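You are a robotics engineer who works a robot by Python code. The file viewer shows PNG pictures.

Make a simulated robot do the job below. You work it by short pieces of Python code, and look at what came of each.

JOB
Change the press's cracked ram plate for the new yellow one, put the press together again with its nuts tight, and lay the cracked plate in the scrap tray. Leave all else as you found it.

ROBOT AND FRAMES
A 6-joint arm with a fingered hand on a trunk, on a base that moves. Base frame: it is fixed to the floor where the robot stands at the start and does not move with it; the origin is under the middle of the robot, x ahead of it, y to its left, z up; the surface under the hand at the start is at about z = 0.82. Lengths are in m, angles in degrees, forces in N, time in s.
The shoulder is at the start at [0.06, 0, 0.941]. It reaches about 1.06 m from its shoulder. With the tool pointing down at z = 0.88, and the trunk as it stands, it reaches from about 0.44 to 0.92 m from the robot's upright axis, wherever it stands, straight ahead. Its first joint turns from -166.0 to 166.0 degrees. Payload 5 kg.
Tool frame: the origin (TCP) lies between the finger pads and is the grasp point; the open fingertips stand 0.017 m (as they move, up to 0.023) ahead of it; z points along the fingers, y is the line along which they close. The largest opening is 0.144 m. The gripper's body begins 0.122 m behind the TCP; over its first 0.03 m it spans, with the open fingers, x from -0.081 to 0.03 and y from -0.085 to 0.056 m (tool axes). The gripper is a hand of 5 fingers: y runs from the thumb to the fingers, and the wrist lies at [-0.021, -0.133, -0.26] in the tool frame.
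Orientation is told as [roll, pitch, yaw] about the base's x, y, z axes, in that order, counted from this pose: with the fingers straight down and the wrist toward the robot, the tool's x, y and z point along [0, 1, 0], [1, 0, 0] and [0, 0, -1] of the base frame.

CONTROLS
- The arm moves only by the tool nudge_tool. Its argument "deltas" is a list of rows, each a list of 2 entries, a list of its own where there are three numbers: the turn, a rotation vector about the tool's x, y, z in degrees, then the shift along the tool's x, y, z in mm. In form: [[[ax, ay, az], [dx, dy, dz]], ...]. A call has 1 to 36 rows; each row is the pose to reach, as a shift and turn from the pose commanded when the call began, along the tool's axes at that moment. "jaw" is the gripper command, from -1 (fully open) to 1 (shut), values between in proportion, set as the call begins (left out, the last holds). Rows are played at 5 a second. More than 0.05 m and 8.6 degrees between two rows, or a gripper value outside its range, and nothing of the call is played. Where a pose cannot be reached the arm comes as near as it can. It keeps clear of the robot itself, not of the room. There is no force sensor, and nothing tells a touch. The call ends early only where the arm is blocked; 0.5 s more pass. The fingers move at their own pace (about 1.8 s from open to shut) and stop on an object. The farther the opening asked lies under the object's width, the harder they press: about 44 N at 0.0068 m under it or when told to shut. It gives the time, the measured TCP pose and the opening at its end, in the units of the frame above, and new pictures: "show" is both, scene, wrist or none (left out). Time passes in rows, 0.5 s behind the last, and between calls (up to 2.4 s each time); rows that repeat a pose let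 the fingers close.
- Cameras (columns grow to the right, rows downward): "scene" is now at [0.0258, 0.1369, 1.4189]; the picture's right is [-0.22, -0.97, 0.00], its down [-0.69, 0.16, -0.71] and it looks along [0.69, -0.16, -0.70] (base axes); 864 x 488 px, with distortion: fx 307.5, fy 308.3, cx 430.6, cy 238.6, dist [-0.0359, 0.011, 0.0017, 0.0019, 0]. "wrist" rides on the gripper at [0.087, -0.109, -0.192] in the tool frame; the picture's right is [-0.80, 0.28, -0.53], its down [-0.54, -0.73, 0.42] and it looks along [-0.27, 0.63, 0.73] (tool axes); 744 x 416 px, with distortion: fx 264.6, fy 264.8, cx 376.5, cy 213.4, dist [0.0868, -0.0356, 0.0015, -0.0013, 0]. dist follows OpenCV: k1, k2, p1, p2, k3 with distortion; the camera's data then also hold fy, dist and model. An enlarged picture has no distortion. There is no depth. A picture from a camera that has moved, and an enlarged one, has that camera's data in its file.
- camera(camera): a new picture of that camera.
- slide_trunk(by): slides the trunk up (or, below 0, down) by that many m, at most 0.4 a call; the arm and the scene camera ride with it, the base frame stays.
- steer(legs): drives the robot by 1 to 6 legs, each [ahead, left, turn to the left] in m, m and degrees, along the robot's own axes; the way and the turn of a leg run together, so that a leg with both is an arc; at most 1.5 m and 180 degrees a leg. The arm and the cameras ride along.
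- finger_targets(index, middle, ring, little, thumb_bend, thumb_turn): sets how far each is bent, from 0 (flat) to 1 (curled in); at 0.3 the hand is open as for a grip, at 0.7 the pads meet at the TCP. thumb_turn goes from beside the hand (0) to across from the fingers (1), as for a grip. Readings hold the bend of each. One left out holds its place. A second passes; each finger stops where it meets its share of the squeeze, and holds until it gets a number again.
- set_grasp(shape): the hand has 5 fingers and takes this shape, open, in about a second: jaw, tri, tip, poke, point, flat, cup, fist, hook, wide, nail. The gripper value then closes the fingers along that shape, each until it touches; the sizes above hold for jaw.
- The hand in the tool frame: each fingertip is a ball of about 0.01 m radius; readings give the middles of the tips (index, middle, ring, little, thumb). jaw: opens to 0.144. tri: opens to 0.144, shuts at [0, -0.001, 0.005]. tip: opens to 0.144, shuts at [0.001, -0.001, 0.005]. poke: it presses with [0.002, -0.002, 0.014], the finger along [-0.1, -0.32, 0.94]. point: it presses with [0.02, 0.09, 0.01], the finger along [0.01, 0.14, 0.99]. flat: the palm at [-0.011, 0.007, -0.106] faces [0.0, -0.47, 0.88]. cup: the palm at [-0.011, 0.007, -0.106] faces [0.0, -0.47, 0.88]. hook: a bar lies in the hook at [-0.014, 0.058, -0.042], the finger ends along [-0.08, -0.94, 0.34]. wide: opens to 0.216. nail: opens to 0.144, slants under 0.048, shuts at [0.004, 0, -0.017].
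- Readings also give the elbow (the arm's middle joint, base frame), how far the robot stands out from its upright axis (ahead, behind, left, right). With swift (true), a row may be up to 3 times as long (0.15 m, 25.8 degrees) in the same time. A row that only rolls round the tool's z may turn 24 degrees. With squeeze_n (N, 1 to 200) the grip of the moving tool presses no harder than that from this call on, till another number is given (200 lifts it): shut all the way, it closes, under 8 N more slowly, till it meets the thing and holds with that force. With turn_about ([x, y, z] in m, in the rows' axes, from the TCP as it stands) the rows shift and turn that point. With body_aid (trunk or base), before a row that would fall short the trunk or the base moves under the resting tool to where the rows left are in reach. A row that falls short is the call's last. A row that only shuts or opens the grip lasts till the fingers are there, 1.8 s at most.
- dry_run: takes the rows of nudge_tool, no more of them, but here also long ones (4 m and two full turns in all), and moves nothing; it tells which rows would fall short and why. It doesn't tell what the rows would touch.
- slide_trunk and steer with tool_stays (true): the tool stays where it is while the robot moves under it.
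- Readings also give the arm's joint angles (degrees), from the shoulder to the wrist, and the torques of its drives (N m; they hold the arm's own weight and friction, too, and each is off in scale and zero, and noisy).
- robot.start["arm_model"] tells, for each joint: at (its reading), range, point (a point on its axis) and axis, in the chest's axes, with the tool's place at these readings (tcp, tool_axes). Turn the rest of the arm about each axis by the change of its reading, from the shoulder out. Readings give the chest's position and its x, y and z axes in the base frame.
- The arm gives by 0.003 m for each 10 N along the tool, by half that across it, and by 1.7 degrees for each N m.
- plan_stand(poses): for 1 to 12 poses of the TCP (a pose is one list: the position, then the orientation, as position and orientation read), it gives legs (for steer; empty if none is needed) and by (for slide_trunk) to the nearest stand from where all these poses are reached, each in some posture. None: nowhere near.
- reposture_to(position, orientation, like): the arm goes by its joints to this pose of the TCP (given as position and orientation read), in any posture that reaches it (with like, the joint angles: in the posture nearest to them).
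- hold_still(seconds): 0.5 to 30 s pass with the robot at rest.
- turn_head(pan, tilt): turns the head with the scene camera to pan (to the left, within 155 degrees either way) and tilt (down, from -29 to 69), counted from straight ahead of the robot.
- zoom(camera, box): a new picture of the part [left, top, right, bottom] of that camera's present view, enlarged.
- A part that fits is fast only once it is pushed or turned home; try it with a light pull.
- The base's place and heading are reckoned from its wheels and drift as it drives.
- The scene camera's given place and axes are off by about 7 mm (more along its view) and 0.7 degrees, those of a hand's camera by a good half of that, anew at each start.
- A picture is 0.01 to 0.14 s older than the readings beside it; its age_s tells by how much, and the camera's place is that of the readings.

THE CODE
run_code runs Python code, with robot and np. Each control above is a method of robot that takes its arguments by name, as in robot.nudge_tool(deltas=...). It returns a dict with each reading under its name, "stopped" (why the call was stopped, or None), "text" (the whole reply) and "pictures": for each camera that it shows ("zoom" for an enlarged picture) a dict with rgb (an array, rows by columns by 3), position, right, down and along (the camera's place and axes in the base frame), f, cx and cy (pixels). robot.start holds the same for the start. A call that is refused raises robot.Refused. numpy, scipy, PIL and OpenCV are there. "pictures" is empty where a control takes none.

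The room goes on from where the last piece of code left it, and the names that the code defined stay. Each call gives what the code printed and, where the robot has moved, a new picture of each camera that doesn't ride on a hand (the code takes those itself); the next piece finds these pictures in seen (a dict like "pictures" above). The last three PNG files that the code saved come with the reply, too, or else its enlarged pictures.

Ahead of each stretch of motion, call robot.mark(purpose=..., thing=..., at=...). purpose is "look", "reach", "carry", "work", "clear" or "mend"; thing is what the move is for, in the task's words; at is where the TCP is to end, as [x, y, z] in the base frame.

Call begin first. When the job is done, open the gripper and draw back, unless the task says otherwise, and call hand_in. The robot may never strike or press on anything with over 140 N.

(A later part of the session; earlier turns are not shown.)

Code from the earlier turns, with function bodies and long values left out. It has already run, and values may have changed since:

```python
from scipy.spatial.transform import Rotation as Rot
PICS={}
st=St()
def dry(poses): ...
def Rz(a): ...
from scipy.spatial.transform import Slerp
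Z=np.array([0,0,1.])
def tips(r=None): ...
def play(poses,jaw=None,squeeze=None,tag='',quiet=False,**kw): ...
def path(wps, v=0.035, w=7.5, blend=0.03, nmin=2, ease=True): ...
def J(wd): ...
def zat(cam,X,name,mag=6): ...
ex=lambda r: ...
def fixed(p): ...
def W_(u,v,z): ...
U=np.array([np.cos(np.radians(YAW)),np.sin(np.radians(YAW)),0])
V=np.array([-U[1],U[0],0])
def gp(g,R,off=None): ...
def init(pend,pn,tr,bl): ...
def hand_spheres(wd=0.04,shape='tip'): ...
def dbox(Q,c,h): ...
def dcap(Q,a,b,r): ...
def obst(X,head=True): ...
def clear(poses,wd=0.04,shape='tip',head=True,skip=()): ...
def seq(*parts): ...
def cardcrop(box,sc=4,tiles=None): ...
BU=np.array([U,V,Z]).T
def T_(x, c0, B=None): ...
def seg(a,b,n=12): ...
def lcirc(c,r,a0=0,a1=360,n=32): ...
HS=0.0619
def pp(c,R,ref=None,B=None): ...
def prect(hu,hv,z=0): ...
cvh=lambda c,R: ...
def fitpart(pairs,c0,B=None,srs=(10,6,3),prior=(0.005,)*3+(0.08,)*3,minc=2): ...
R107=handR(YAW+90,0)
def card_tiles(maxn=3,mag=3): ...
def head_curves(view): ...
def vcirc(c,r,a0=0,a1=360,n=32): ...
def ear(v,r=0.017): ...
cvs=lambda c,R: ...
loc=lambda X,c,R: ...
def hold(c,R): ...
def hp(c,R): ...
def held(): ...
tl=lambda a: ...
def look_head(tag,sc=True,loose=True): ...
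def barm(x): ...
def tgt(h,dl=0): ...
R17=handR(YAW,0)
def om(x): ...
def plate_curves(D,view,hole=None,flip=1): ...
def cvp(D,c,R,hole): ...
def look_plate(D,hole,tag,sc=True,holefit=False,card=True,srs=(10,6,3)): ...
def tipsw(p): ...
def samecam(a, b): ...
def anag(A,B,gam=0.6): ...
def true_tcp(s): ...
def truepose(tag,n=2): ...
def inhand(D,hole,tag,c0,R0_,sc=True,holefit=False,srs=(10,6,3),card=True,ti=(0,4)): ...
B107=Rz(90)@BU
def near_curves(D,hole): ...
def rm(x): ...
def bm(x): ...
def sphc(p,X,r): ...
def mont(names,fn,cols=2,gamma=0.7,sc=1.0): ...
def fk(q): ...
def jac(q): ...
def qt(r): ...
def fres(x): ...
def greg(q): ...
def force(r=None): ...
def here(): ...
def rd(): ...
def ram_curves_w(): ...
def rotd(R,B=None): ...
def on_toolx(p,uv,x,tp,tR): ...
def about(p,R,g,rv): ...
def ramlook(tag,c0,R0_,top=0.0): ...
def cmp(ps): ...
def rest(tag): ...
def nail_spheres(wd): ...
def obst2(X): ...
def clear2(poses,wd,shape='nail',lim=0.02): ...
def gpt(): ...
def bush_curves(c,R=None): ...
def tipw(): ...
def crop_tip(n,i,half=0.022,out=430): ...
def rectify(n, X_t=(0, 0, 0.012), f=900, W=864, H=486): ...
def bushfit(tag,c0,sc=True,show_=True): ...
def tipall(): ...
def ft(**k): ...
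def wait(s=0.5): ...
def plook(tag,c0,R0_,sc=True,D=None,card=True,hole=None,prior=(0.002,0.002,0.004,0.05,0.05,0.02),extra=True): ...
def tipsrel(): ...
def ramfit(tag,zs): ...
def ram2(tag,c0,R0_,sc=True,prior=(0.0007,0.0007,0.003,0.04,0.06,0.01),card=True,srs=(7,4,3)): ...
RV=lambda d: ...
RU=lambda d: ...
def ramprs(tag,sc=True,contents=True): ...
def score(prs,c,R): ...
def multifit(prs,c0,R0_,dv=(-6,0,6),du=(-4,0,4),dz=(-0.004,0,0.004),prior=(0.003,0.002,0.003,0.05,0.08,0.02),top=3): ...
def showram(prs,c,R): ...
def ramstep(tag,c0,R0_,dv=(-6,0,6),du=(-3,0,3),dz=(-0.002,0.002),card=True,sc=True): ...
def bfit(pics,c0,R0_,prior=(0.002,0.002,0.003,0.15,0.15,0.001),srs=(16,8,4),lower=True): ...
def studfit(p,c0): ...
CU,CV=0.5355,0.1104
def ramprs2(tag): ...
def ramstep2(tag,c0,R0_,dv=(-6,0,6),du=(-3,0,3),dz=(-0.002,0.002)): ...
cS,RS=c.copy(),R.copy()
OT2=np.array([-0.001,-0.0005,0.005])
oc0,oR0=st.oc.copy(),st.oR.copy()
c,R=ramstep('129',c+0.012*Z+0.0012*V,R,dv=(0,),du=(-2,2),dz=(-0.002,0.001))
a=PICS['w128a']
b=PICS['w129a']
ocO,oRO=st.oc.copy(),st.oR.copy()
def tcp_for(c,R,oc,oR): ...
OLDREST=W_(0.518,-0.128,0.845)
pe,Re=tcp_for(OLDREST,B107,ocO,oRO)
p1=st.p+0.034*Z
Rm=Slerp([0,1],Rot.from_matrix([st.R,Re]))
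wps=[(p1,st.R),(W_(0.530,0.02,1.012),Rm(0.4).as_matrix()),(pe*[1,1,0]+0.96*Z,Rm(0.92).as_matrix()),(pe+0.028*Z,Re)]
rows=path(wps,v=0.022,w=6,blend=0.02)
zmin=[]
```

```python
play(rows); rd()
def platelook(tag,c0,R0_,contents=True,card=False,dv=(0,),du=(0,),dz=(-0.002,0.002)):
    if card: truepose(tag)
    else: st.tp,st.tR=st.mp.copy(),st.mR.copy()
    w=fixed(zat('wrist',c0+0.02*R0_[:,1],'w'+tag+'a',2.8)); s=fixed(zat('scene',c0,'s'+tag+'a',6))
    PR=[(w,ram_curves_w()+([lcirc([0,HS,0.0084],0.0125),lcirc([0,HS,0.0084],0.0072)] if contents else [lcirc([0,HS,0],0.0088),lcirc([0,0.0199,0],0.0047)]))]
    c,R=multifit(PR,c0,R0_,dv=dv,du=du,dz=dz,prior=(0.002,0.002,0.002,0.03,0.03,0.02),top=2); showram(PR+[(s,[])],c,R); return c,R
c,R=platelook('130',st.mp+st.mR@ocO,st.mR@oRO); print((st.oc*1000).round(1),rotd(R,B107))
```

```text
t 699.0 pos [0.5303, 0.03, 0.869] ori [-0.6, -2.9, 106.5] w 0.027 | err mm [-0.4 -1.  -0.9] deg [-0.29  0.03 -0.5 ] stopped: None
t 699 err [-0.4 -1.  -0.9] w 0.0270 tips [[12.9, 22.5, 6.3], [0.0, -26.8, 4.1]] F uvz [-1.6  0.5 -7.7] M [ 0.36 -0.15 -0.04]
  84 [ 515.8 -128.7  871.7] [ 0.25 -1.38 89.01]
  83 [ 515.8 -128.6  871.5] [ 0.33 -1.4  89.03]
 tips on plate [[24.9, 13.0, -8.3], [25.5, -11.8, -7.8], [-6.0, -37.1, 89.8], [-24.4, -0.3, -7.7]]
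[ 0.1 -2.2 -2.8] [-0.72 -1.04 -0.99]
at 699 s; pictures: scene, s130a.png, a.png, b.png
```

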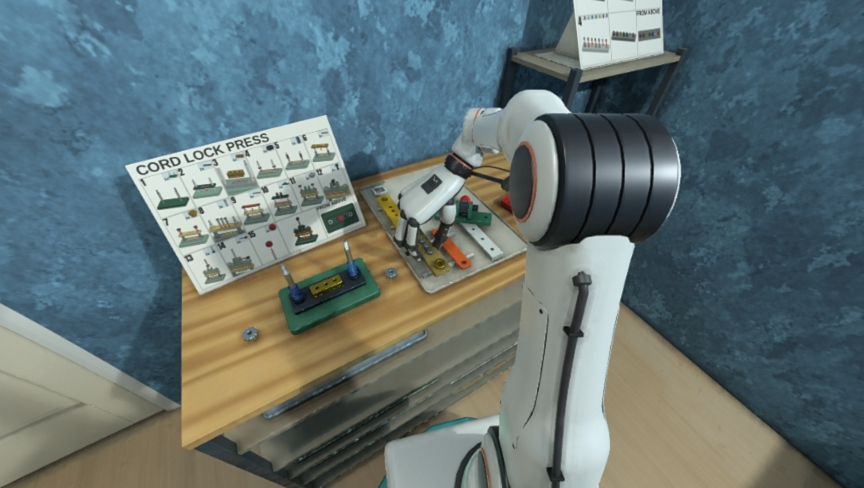

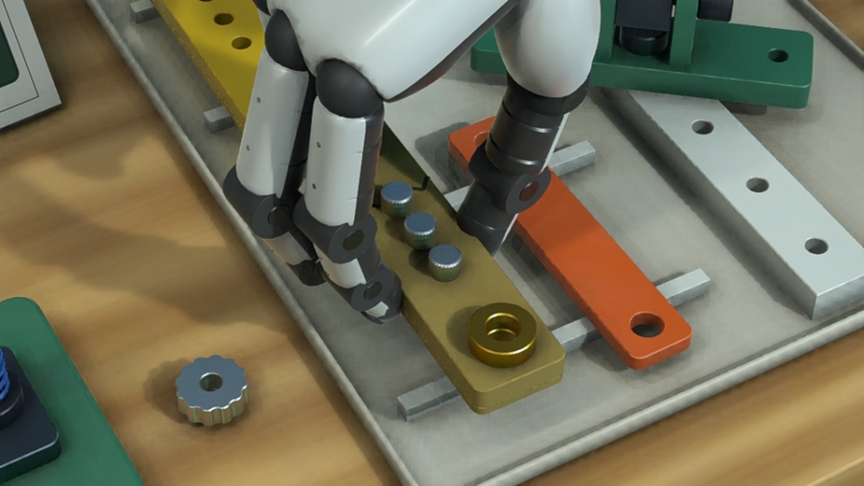

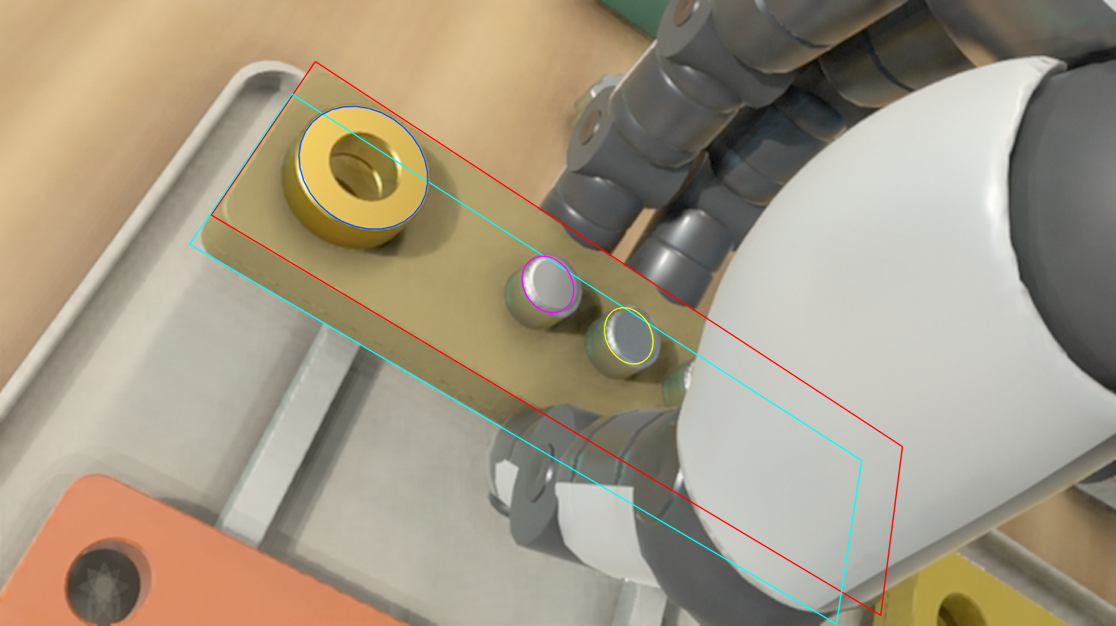

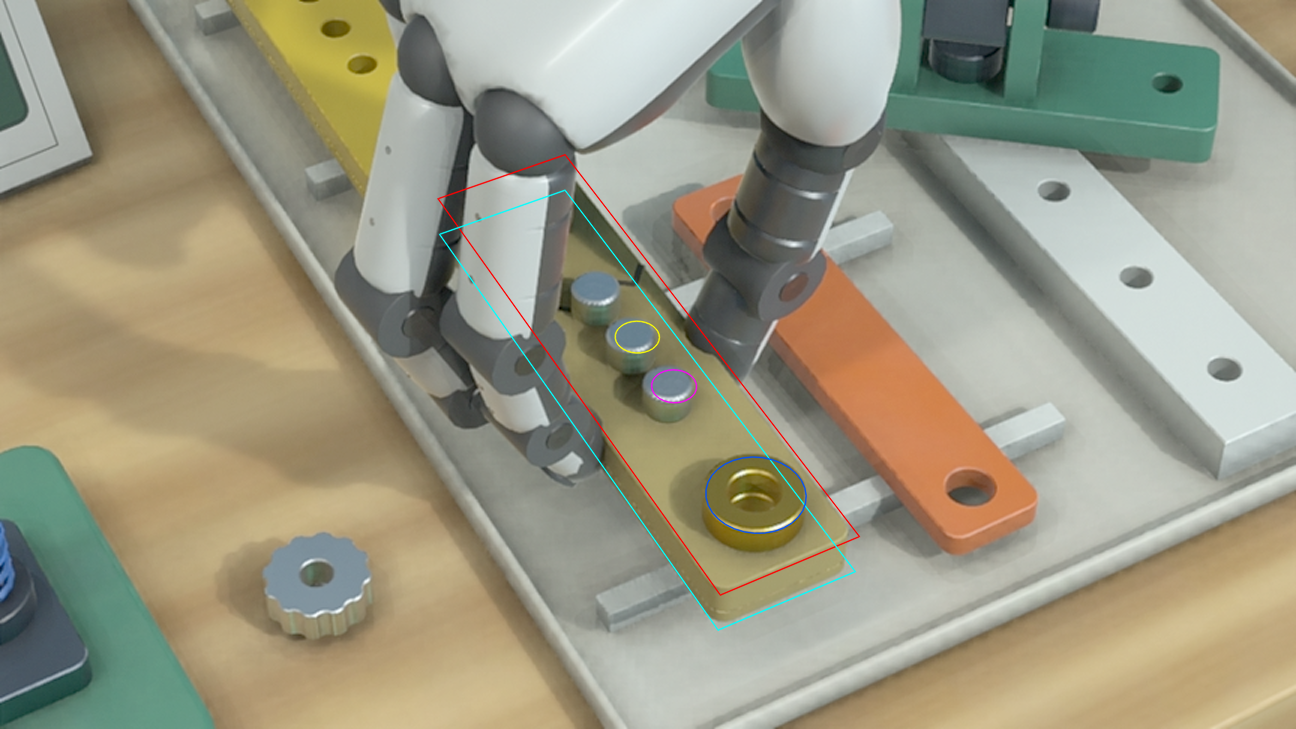

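```python
d=0.0015*U
rows=path([(st.p-0.016*Z+d,st.R)],v=0.006,ease=False)+[(st.p-z*Z+d,st.R) for z in (0.019,0.0215,0.024,0.026,0.027)]
play(rows,quiet=True); rd()
c,R=platelook('131',st.mp+st.mR@st.oc,st.mR@st.oR); print((st.oc*1000).round(1),rotd(R,B107))
```

```text
t 701 err [-1.2 -0.8  0.8] w 0.0270 tips [[12.9, 22.5, 6.3], [0.0, -26.8, 4.1]] F uvz [-0.5 -0.2 -4.6] M [ 0.45 -0.1  -0.  ]
  83 [ 517.5 -126.9  845.8] [ 0.12 -0.6  89.14]
  82 [ 517.6 -126.8  845.6] [ 0.18 -0.52 89.16]
 tips on plate [[23.5, 13.9, -7.5], [24.1, -10.9, -6.9], [-8.4, -35.4, 90.6], [-25.7, 0.6, -7.4]]
[-0.8 -0.8 -2.2] [-0.31 -0.46 -0.86]
at 701 s; pictures: scene, s131a.png, a.png, b.png
```

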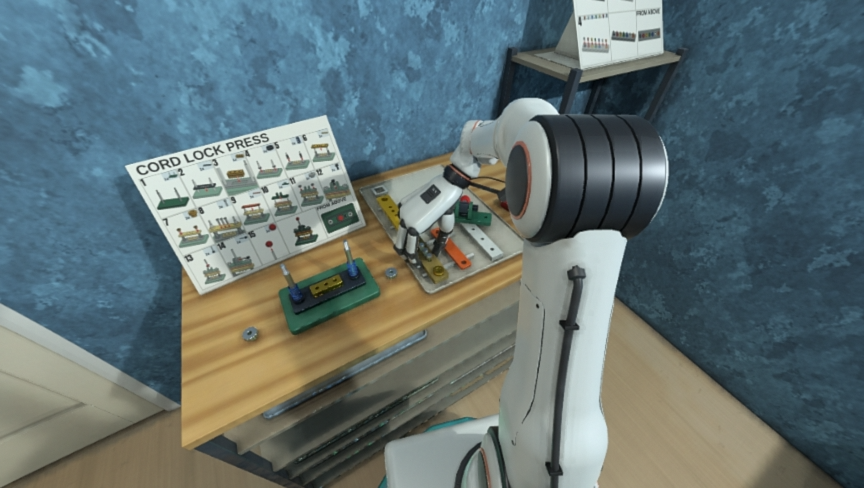

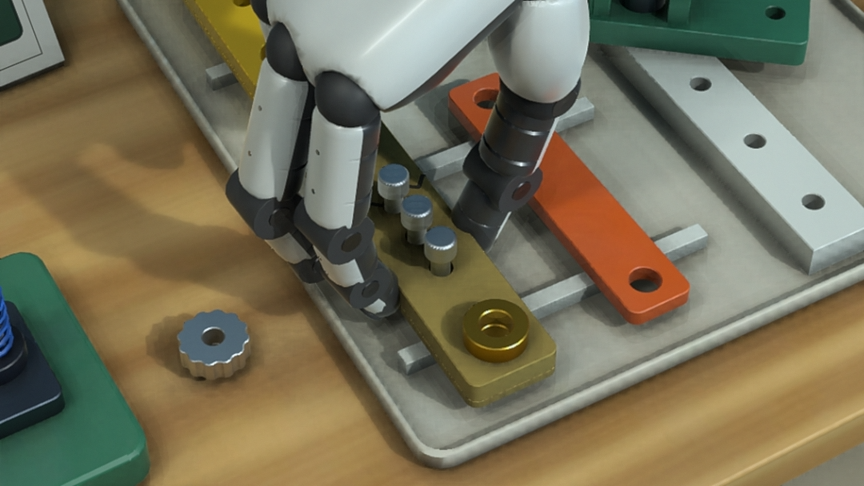

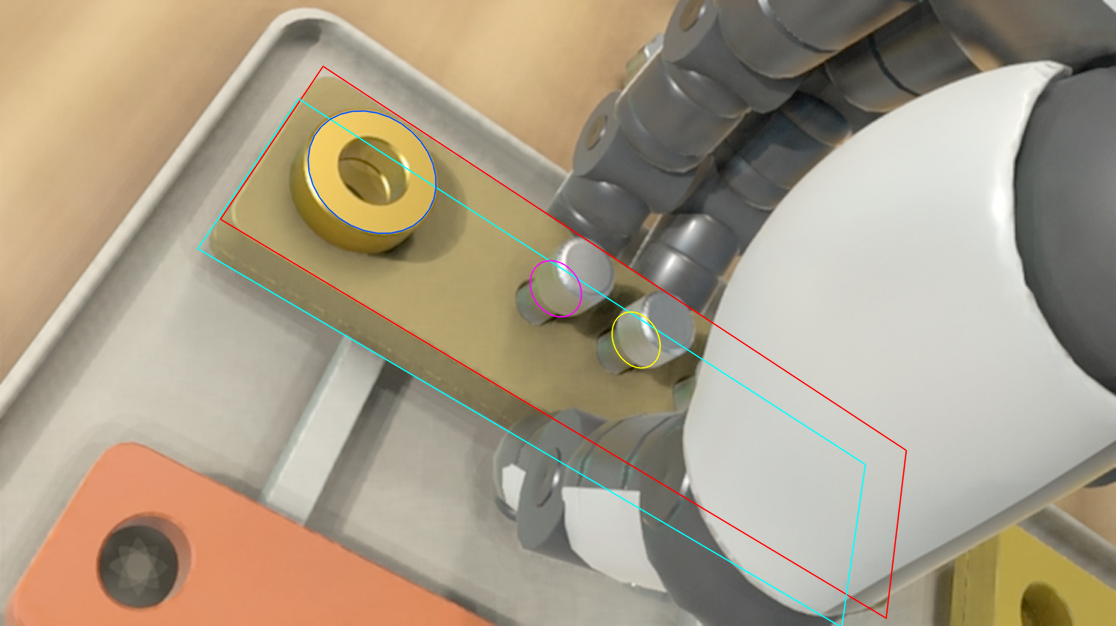

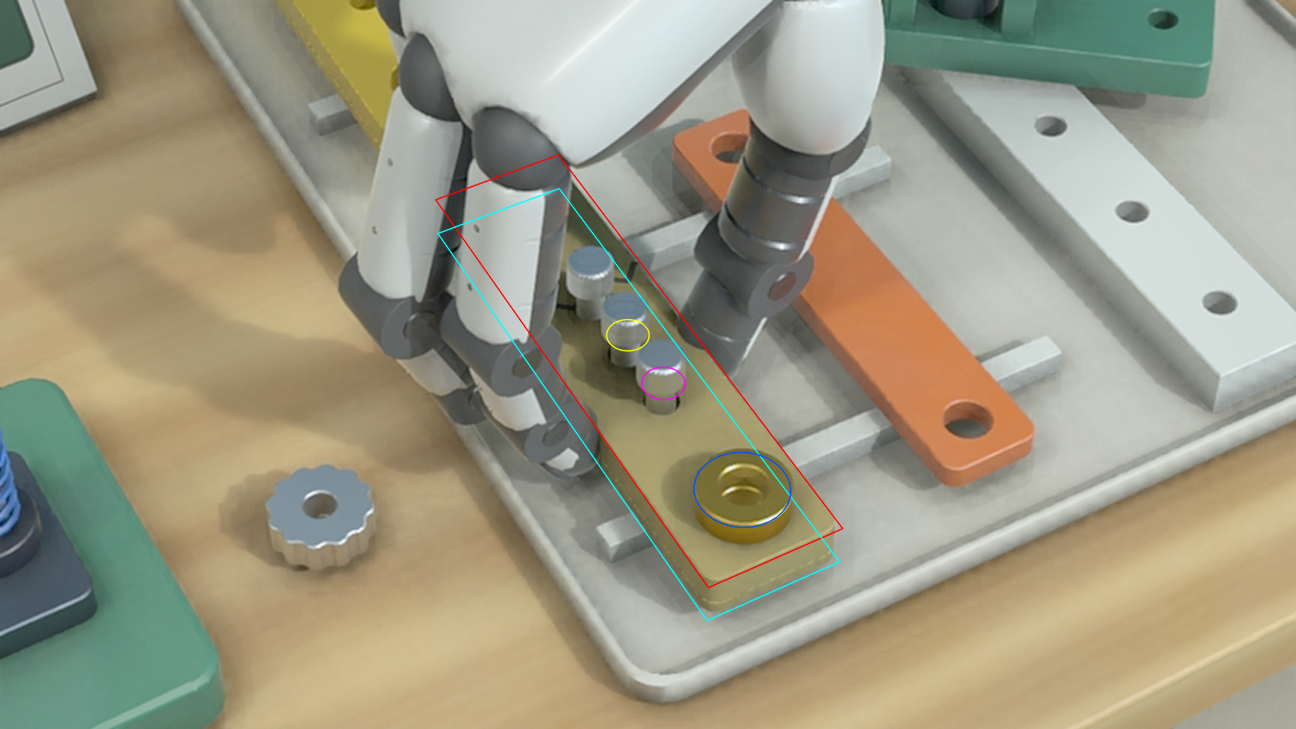

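```python
OLD_TCP=(st.p-0.001*Z,st.R.copy()); OLDC,OLDR=c.copy(),R.copy()
Y0=W_(0.709,-0.1285,0.845)
RY=Rz(90)@RV(-1.5)@R17
pY,_=gp(Y0-0.0075*Z,RY,OT2)
robot.mark(purpose='clear',thing='cracked ram plate',at=[float(x) for x in st.p+0.025*Z])
play([(st.p-0.001*Z,st.R),(st.p-0.001*Z,st.R)],jaw=J(0.052),quiet=True); rd()
robot.mark(purpose='reach',thing='yellow ram plate',at=[float(x) for x in pY])
rows=path([(st.p+0.03*Z,st.R),(pY+0.03*Z,RY),(pY+0.024*Z,RY)],v=0.03,blend=0.012)
print(len(rows),clear2(rows+[(pY,RY)],0.052,'tri',lim=0.05)); print(dry(rows+[(pY,RY)])[:100])
```

```text
t 702 err [-0.6  0.7  2.4] w 0.0335 tips [[12.3, 27.3, 5.2], [-0.8, -29.7, 3.8]] F uvz [-1.3  0.7  1.1] M [ 0.36 -0.04  0.06]
10 {'table': (6, 10), 'card': (7, 10), 'nutR': (34, 0)}
every row is in reach
fingertips at the last pose, as now bent (base frame): [[0.692, 0.113, 0.838],
at 702 s; pictures: scene
```

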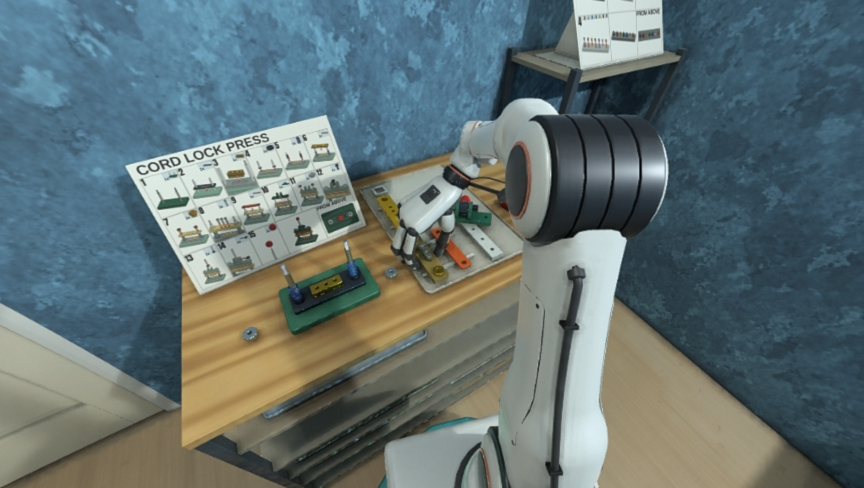

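```python
rows=[(st.p+0.003*Z,st.R),(st.p+0.004*Z,st.R)]
rows=seq(([(st.p+0.003*Z,st.R)],dict(v=0.0015,ease=False)),([(st.p+0.03*Z,st.R),(pY+0.03*Z,RY),(pY+0.024*Z,RY)],dict(v=0.03,blend=0.012)))
play(rows,jaw=J(0.050)); rd()
c,R=platelook('132',Y0,B107,contents=False,card=True,dz=(0,)); print(rotd(R,B107))
```

```text
t 705.4 pos [0.713, 0.0856, 0.868] ori [0.2, -1.6, 107.0] w 0.0492 | err mm [-1.5  1.1  1.5] deg [0.04 0.22 0.01] stopped: None
t 705 err [-1.5  1.1  1.5] w 0.0492 tips [[13.2, 34.8, 5.9], [0.2, -37.1, 3.9]] F uvz [-0.9  0.2 -1.4] M [ 0.16 -0.04  0.09]
true-cmd uvz mm [-1.9  2.4  1.1] z 0.8676
  82 [ 709.1 -128.8  845.1] [-0.24 -0.64 88.61]
 tips on plate [[37.7, 17.0, 17.6], [37.8, -8.5, 17.7], [-7.7, -34.0, 101.4], [-33.8, 2.2, 17.7]]
[-0.56 -0.25 -1.39]
at 705 s; pictures: scene, s132a.png, a.png, b.png
```

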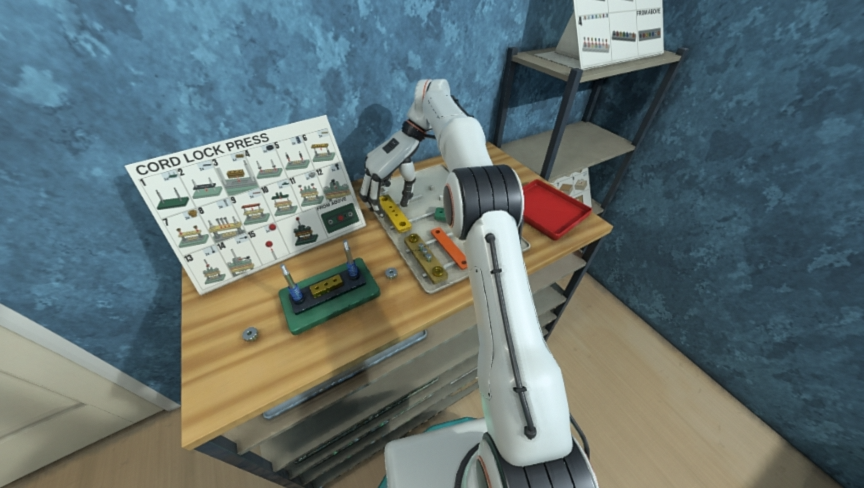

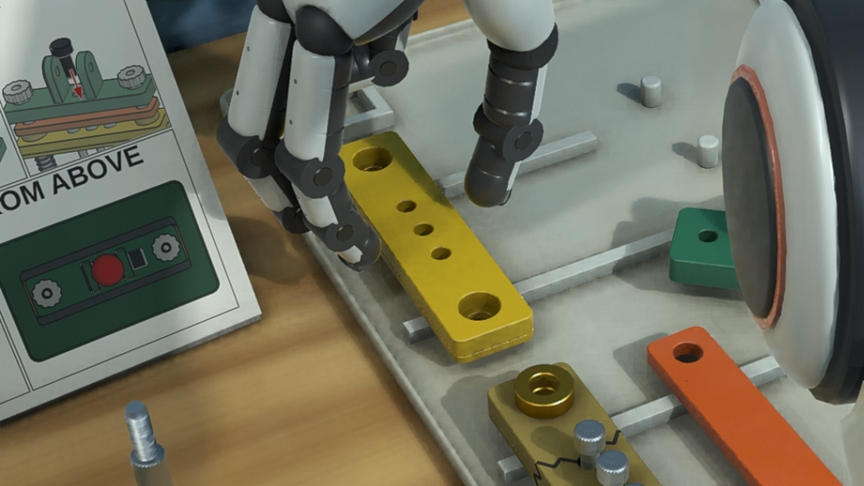

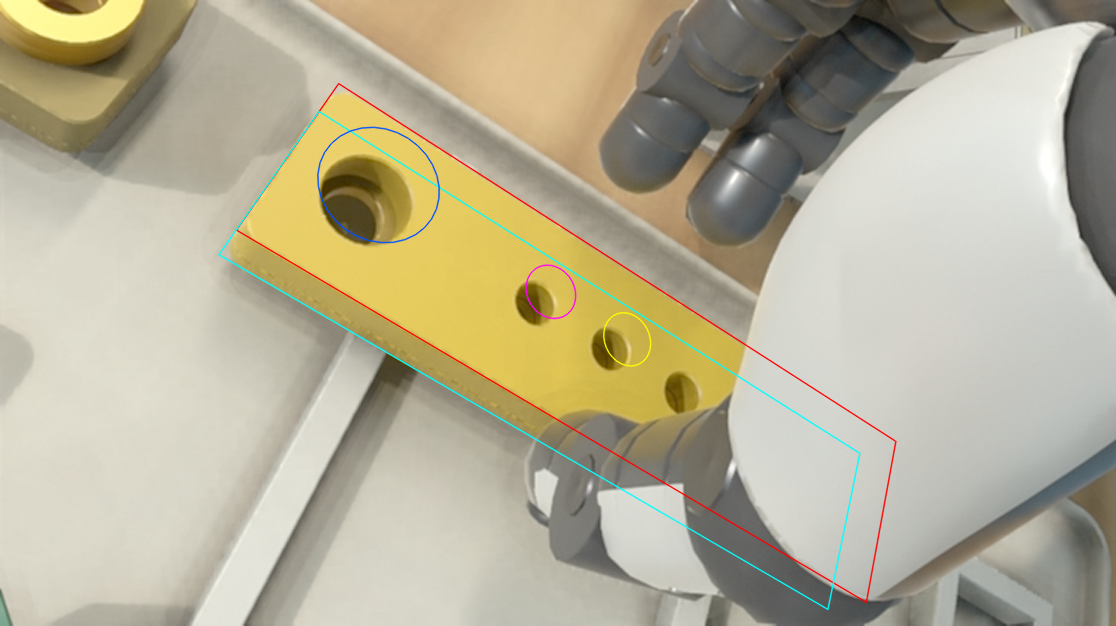

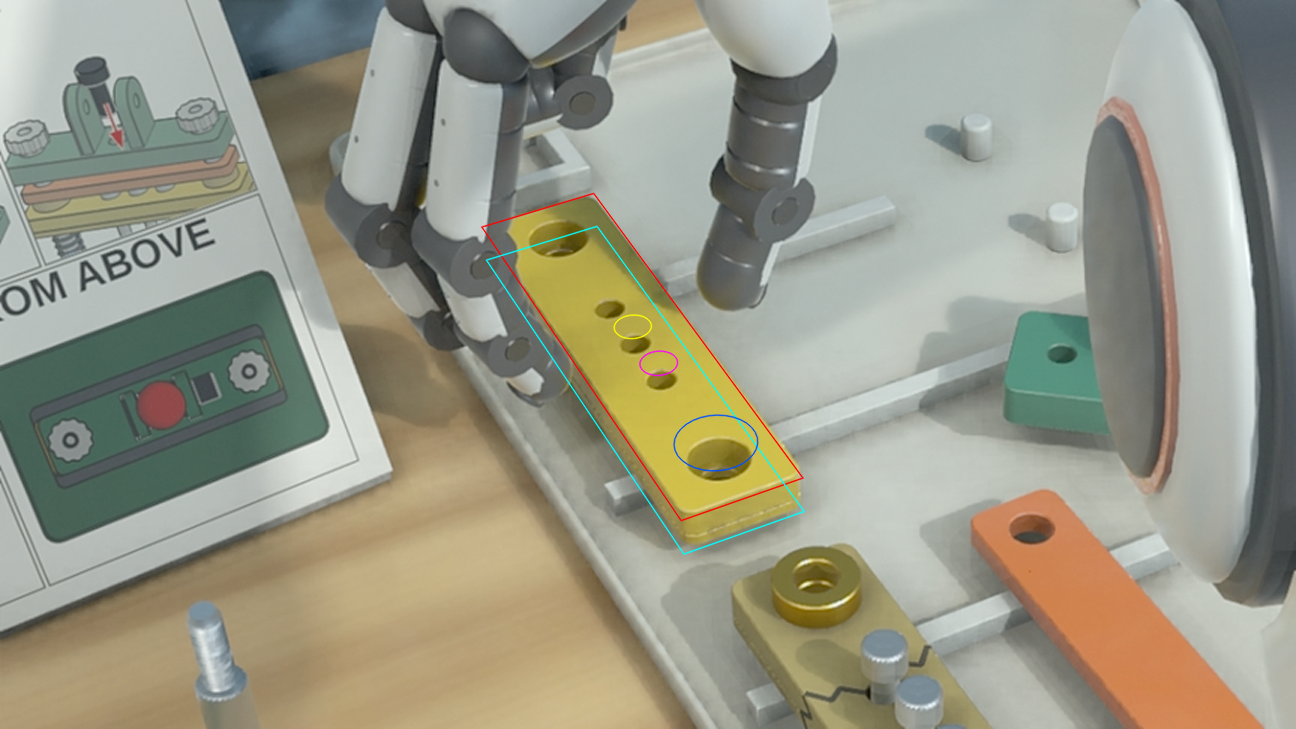

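```python
cY,RYp=c.copy(),R.copy()
pg=st.p+W_(0.001,-0.001,-0.0243); Rg=Rz(-1.2)@st.R
play(path([(pg,Rg)],v=0.008),quiet=True); rd()
c,R=platelook('133',cY,RYp,contents=False,card=True,dz=(0,))
```

```text
t 707 err [-1.5 -0.6  0.3] w 0.0493 tips [[13.0, 34.4, 5.4], [0.2, -37.1, 3.9]] F uvz [-0.6  0.3 -0.3] M [0.07 0.02 0.01]
true-cmd uvz mm [-2.4  0.6  0.5] z 0.8428
  77 [ 709.2 -128.9  845.3] [-0.79 -1.35 88.22]
 tips on plate [[34.6, 15.9, -7.0], [34.5, -9.4, -7.7], [-10.8, -34.7, 76.2], [-36.8, 2.7, -7.1]]
at 707 s; pictures: scene, s133a.png, a.png, b.png
```

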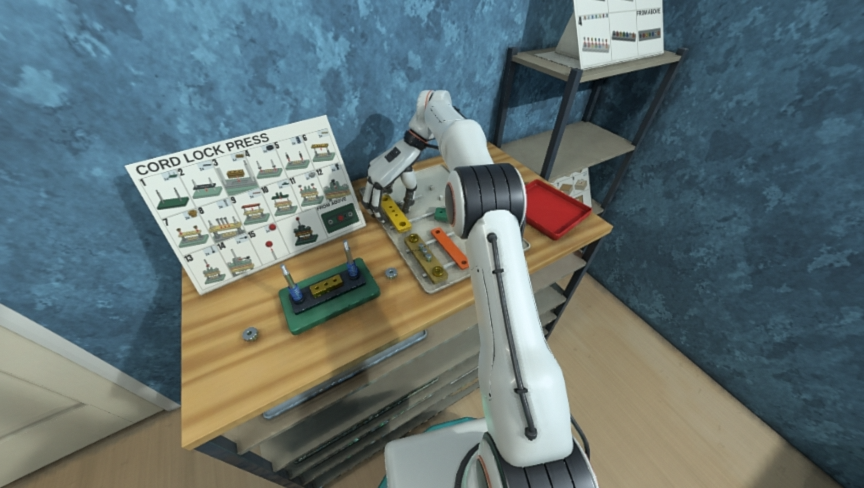

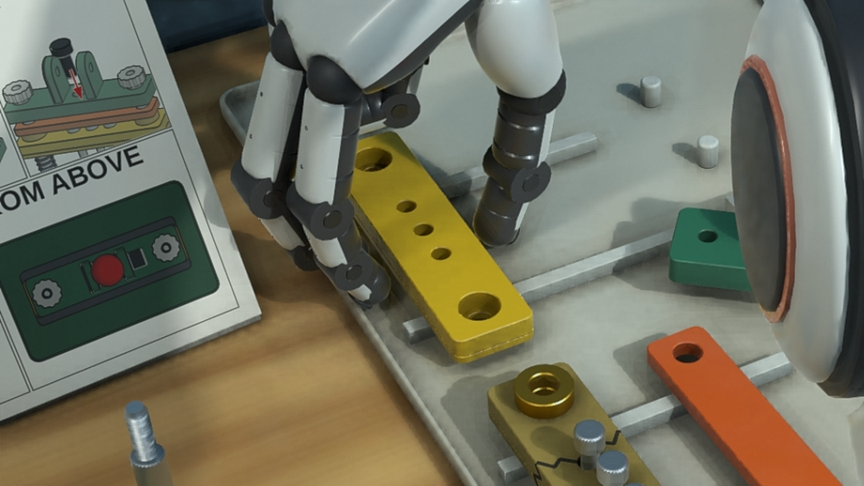

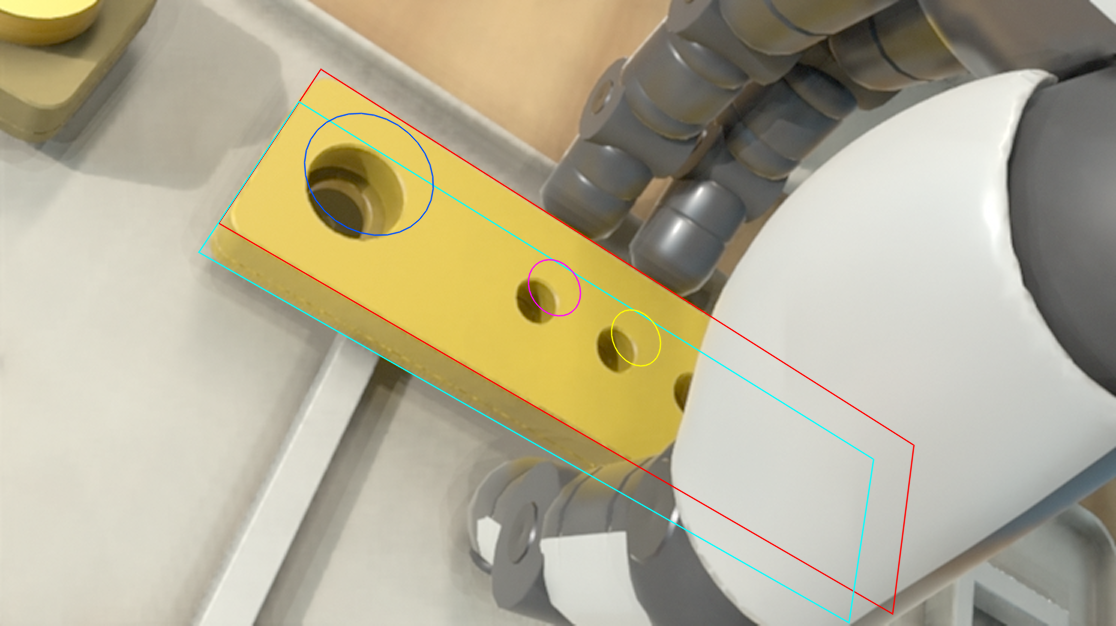

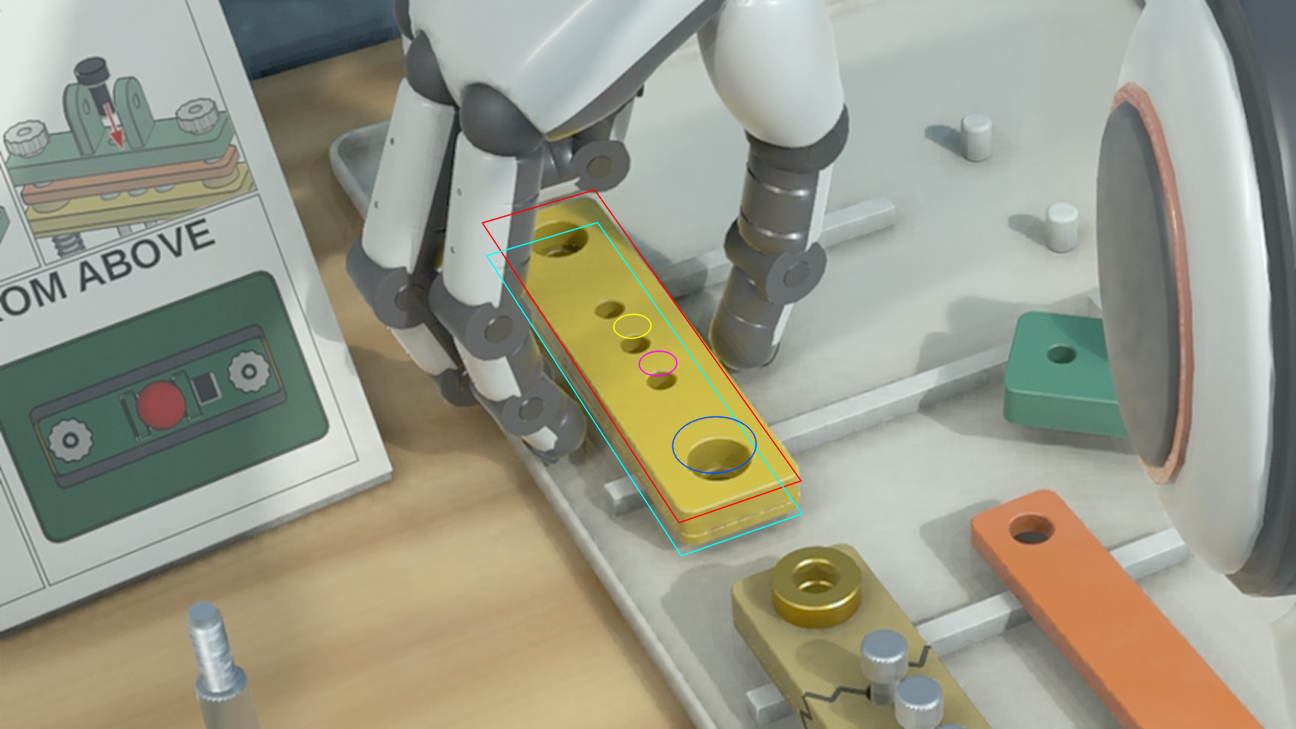

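```python
play([(st.p+W_(0.0015,0.0008,-0.0003),st.R)]*3,jaw=J(0.015),squeeze=15,quiet=True); rd()
robot.mark(purpose='carry',thing='yellow ram plate',at=[float(x) for x in W_(CU,CV,0.912)])
play([(st.p+z*Z,st.R) for z in (0.002,0.005,0.009,0.014)],quiet=True); rd()
c,R=platelook('134',cY+0.012*Z,RYp,contents=False,card=True,dz=(-0.002,0.001),dv=(-2,2)); print((st.oc*1000).round(1),rotd(R,B107))
```

```text
t 708 err [-1.4 -1.1  1.1] w 0.0349 tips [[12.2, 26.8, 5.7], [-0.2, -28.9, 4.2]] F uvz [-1.  -0.2 -1.2] M [ 0.11 -0.06  0.08]
t 709 err [-1.  -1.4  0.5] w 0.0349 tips [[12.6, 26.4, 5.3], [-0.2, -28.9, 4.2]] F uvz [-0.3  0.3 -4.3] M [ 0.15 -0.11 -0.04]
true-cmd uvz mm [-2.5  1.8  1.1] z 0.857
  79 [ 708.9 -127.5  860.2] [-1.33 -1.22 88.45]
  78 [ 708.9 -127.5  860.1] [-1.11 -1.16 88.51]
 tips on plate [[27.5, 13.8, -7.5], [28.2, -12.4, -7.7], [-8.0, -37.6, 88.0], [-27.8, 0.9, -8.1]]
[-0.9 -0.9 -3.3] [-1.63  0.07 -1.54]
at 709 s; pictures: scene, s134a.png, a.png, b.png
```

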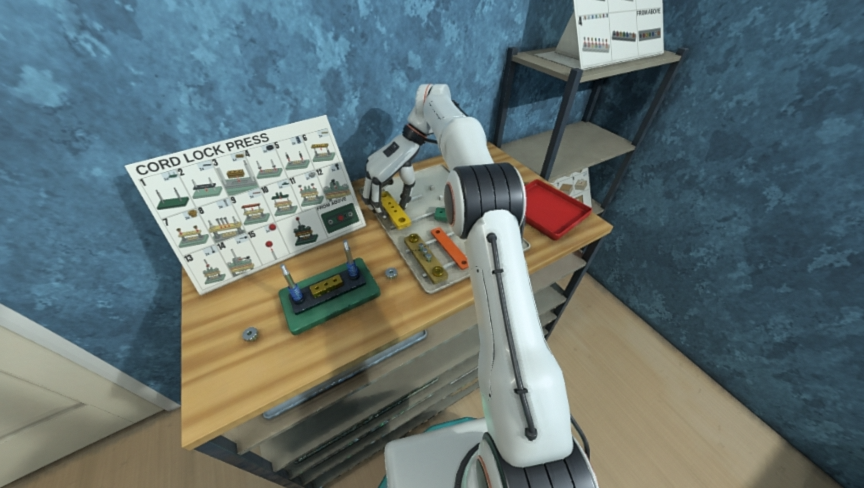

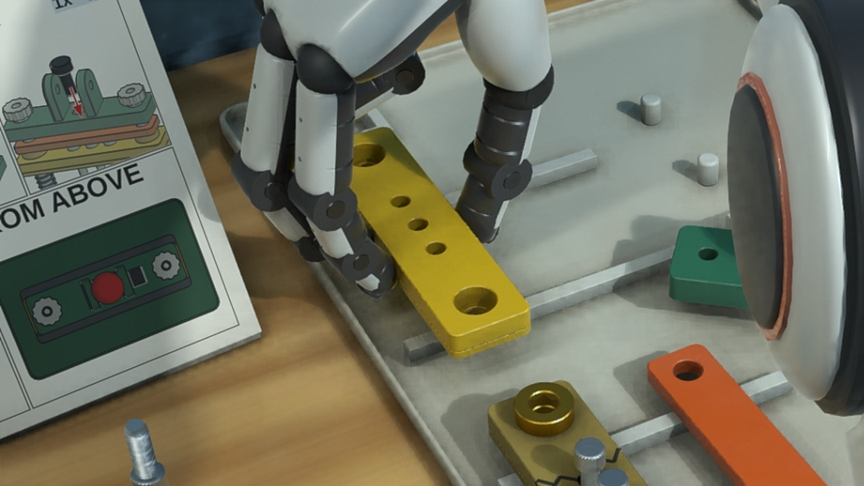

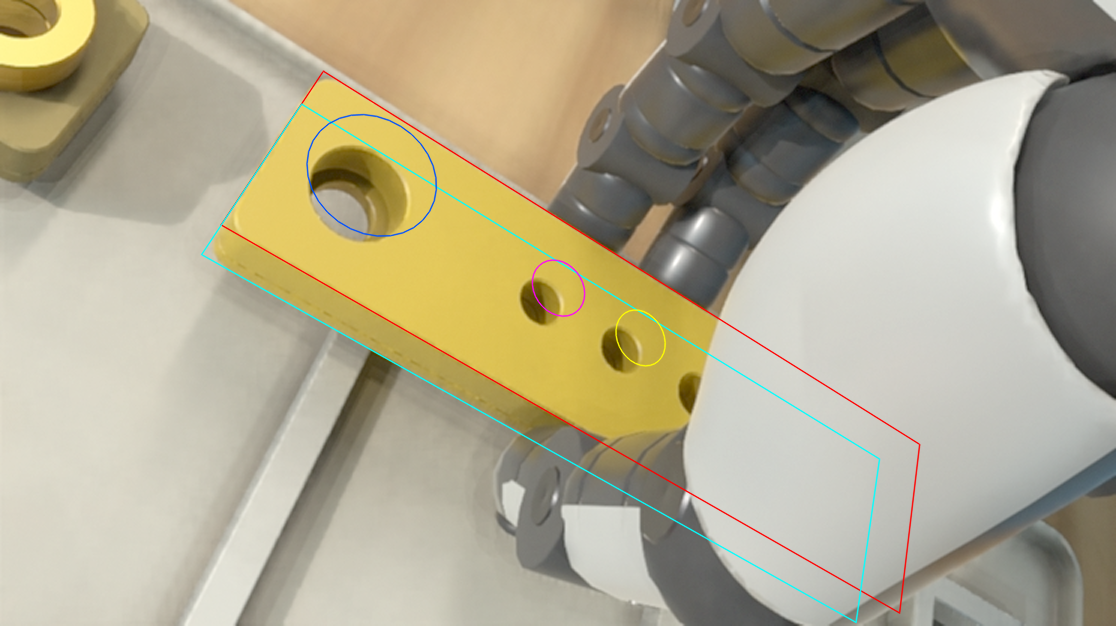

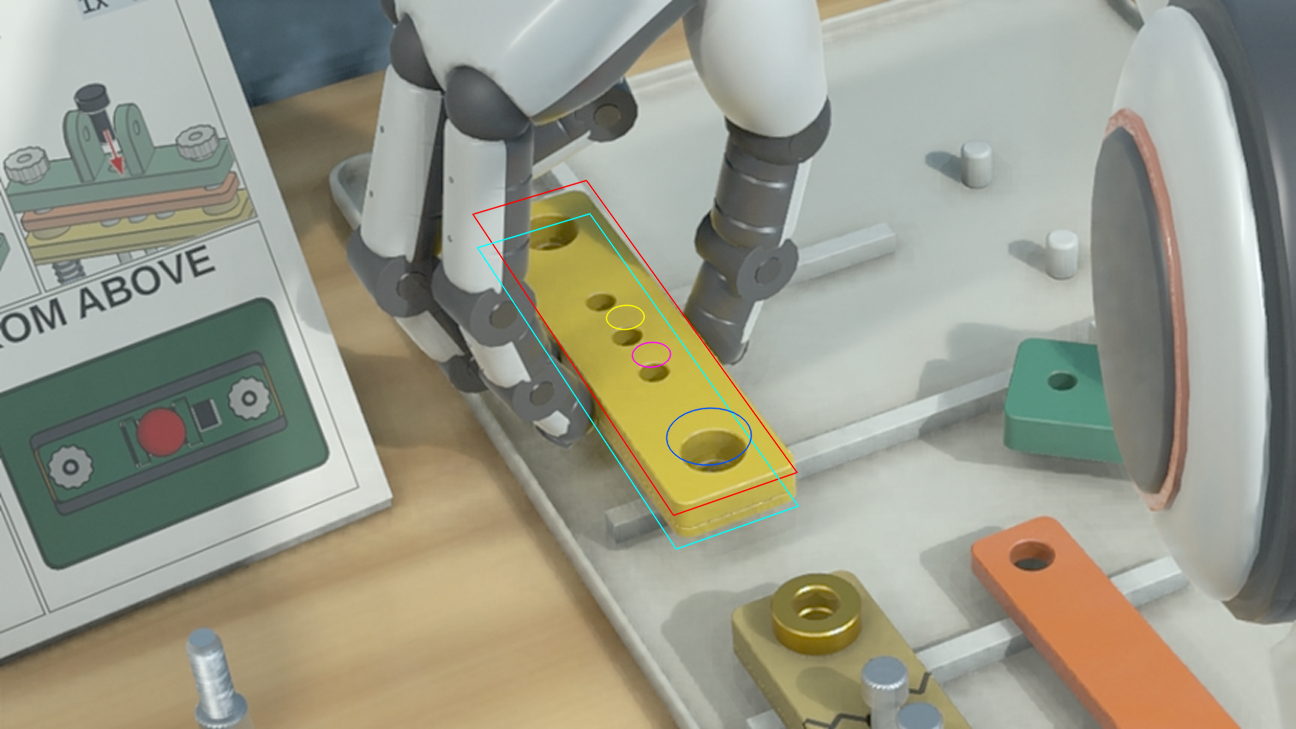

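```python
ocY=st.oc.copy(); oRY=st.oR.copy()
# level the in-hand estimate halfway (fit noise), then aim
oRY=oRY@ex(np.radians([0.8,0,0]))
cT=W_(CU,CV,0.972+0.0138)
pe,Re=tcp_for(cT,BU,ocY,oRY); pe=pe+W_(0.0012,0,0.0005); print(rotd(Re,R17))
Rm=Slerp([0,1],Rot.from_matrix([st.R,Re]))
wps=[(st.p+W_(-0.03,-0.004,0.04),st.R),(W_(0.58,-0.085,0.975),Rm(0.2).as_matrix()),(W_(0.54,0.02,1.0),Rm(0.8).as_matrix()),(pe+0.012*Z,Re),(pe,Re)]
rows=path(wps,v=0.024,w=6.5,blend=0.02); print(len(rows)); print(dry(rows)[:60]); print(clear2(rows,0.036,'tri',lim=0.04))
zmin=[]
for p,Rr in rows:
    cc=p+Rr@ocY; Rp=Rr@oRY; pts=cc+np.array([[a,b,-0.0138] for a in(-.02,0,.02) for b in np.linspace(-.08,.08,17)])@Rp.T
    o=obst2(pts); zmin.append(round(1000*min(o['studL'].min(),o['studR'].min(),o['card'].min())))
print(zmin)
if min(zmin)>4:
    play(rows); rd()
    c,R=platelook('135',st.mp+st.mR@ocY,st.mR@oRY,contents=False,card=True,dz=(-0.002,0.001),dv=(-2,2)); print((st.oc*1000).round(1))
```

```text
[-1.42  0.68 -0.06]
23
every row is in reach
fingertips at the last pose, as now be
{'table': (25, 0), 'card': (20, 0), 'studR': (24, 18)}
[49, 51, 53, 52, 55, 64, 79, 96, 88, 71, 53, 37, 24, 16, 16, 21, 23, 23, 23, 22, 19, 14, 7]
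t 715.1 pos [0.4807, 0.2623, 0.9833] ori [0.6, -1.3, 16.6] w 0.0349 | err mm [-0.9 -1.4  0.2] deg [-0.11  0.09 -0.45] stopped: None
t 715 err [-0.9 -1.4  0.2] w 0.0349 tips [[12.6, 26.4, 5.3], [-0.2, -28.9, 4.2]] F uvz [-0.   0.3 -3.2] M [-0.1  -0.18 -0.  ]
true-cmd uvz mm [-1.7 -0.8 -0.4] z 0.9827
  81 [536.1 108.7 984. ] [-0.8  -0.59  0.04]
  81 [536.1 108.7 984.1] [-0.79 -0.56  0.02]
 tips on plate [[26.4, 14.5, -6.0], [27.0, -11.7, -6.2], [-8.0, -36.6, 90.0], [-28.9, 1.9, -5.9]]
[-1.8  0.1 -1.4]
at 715 s; pictures: scene, s135a.png, a.png, b.png
```

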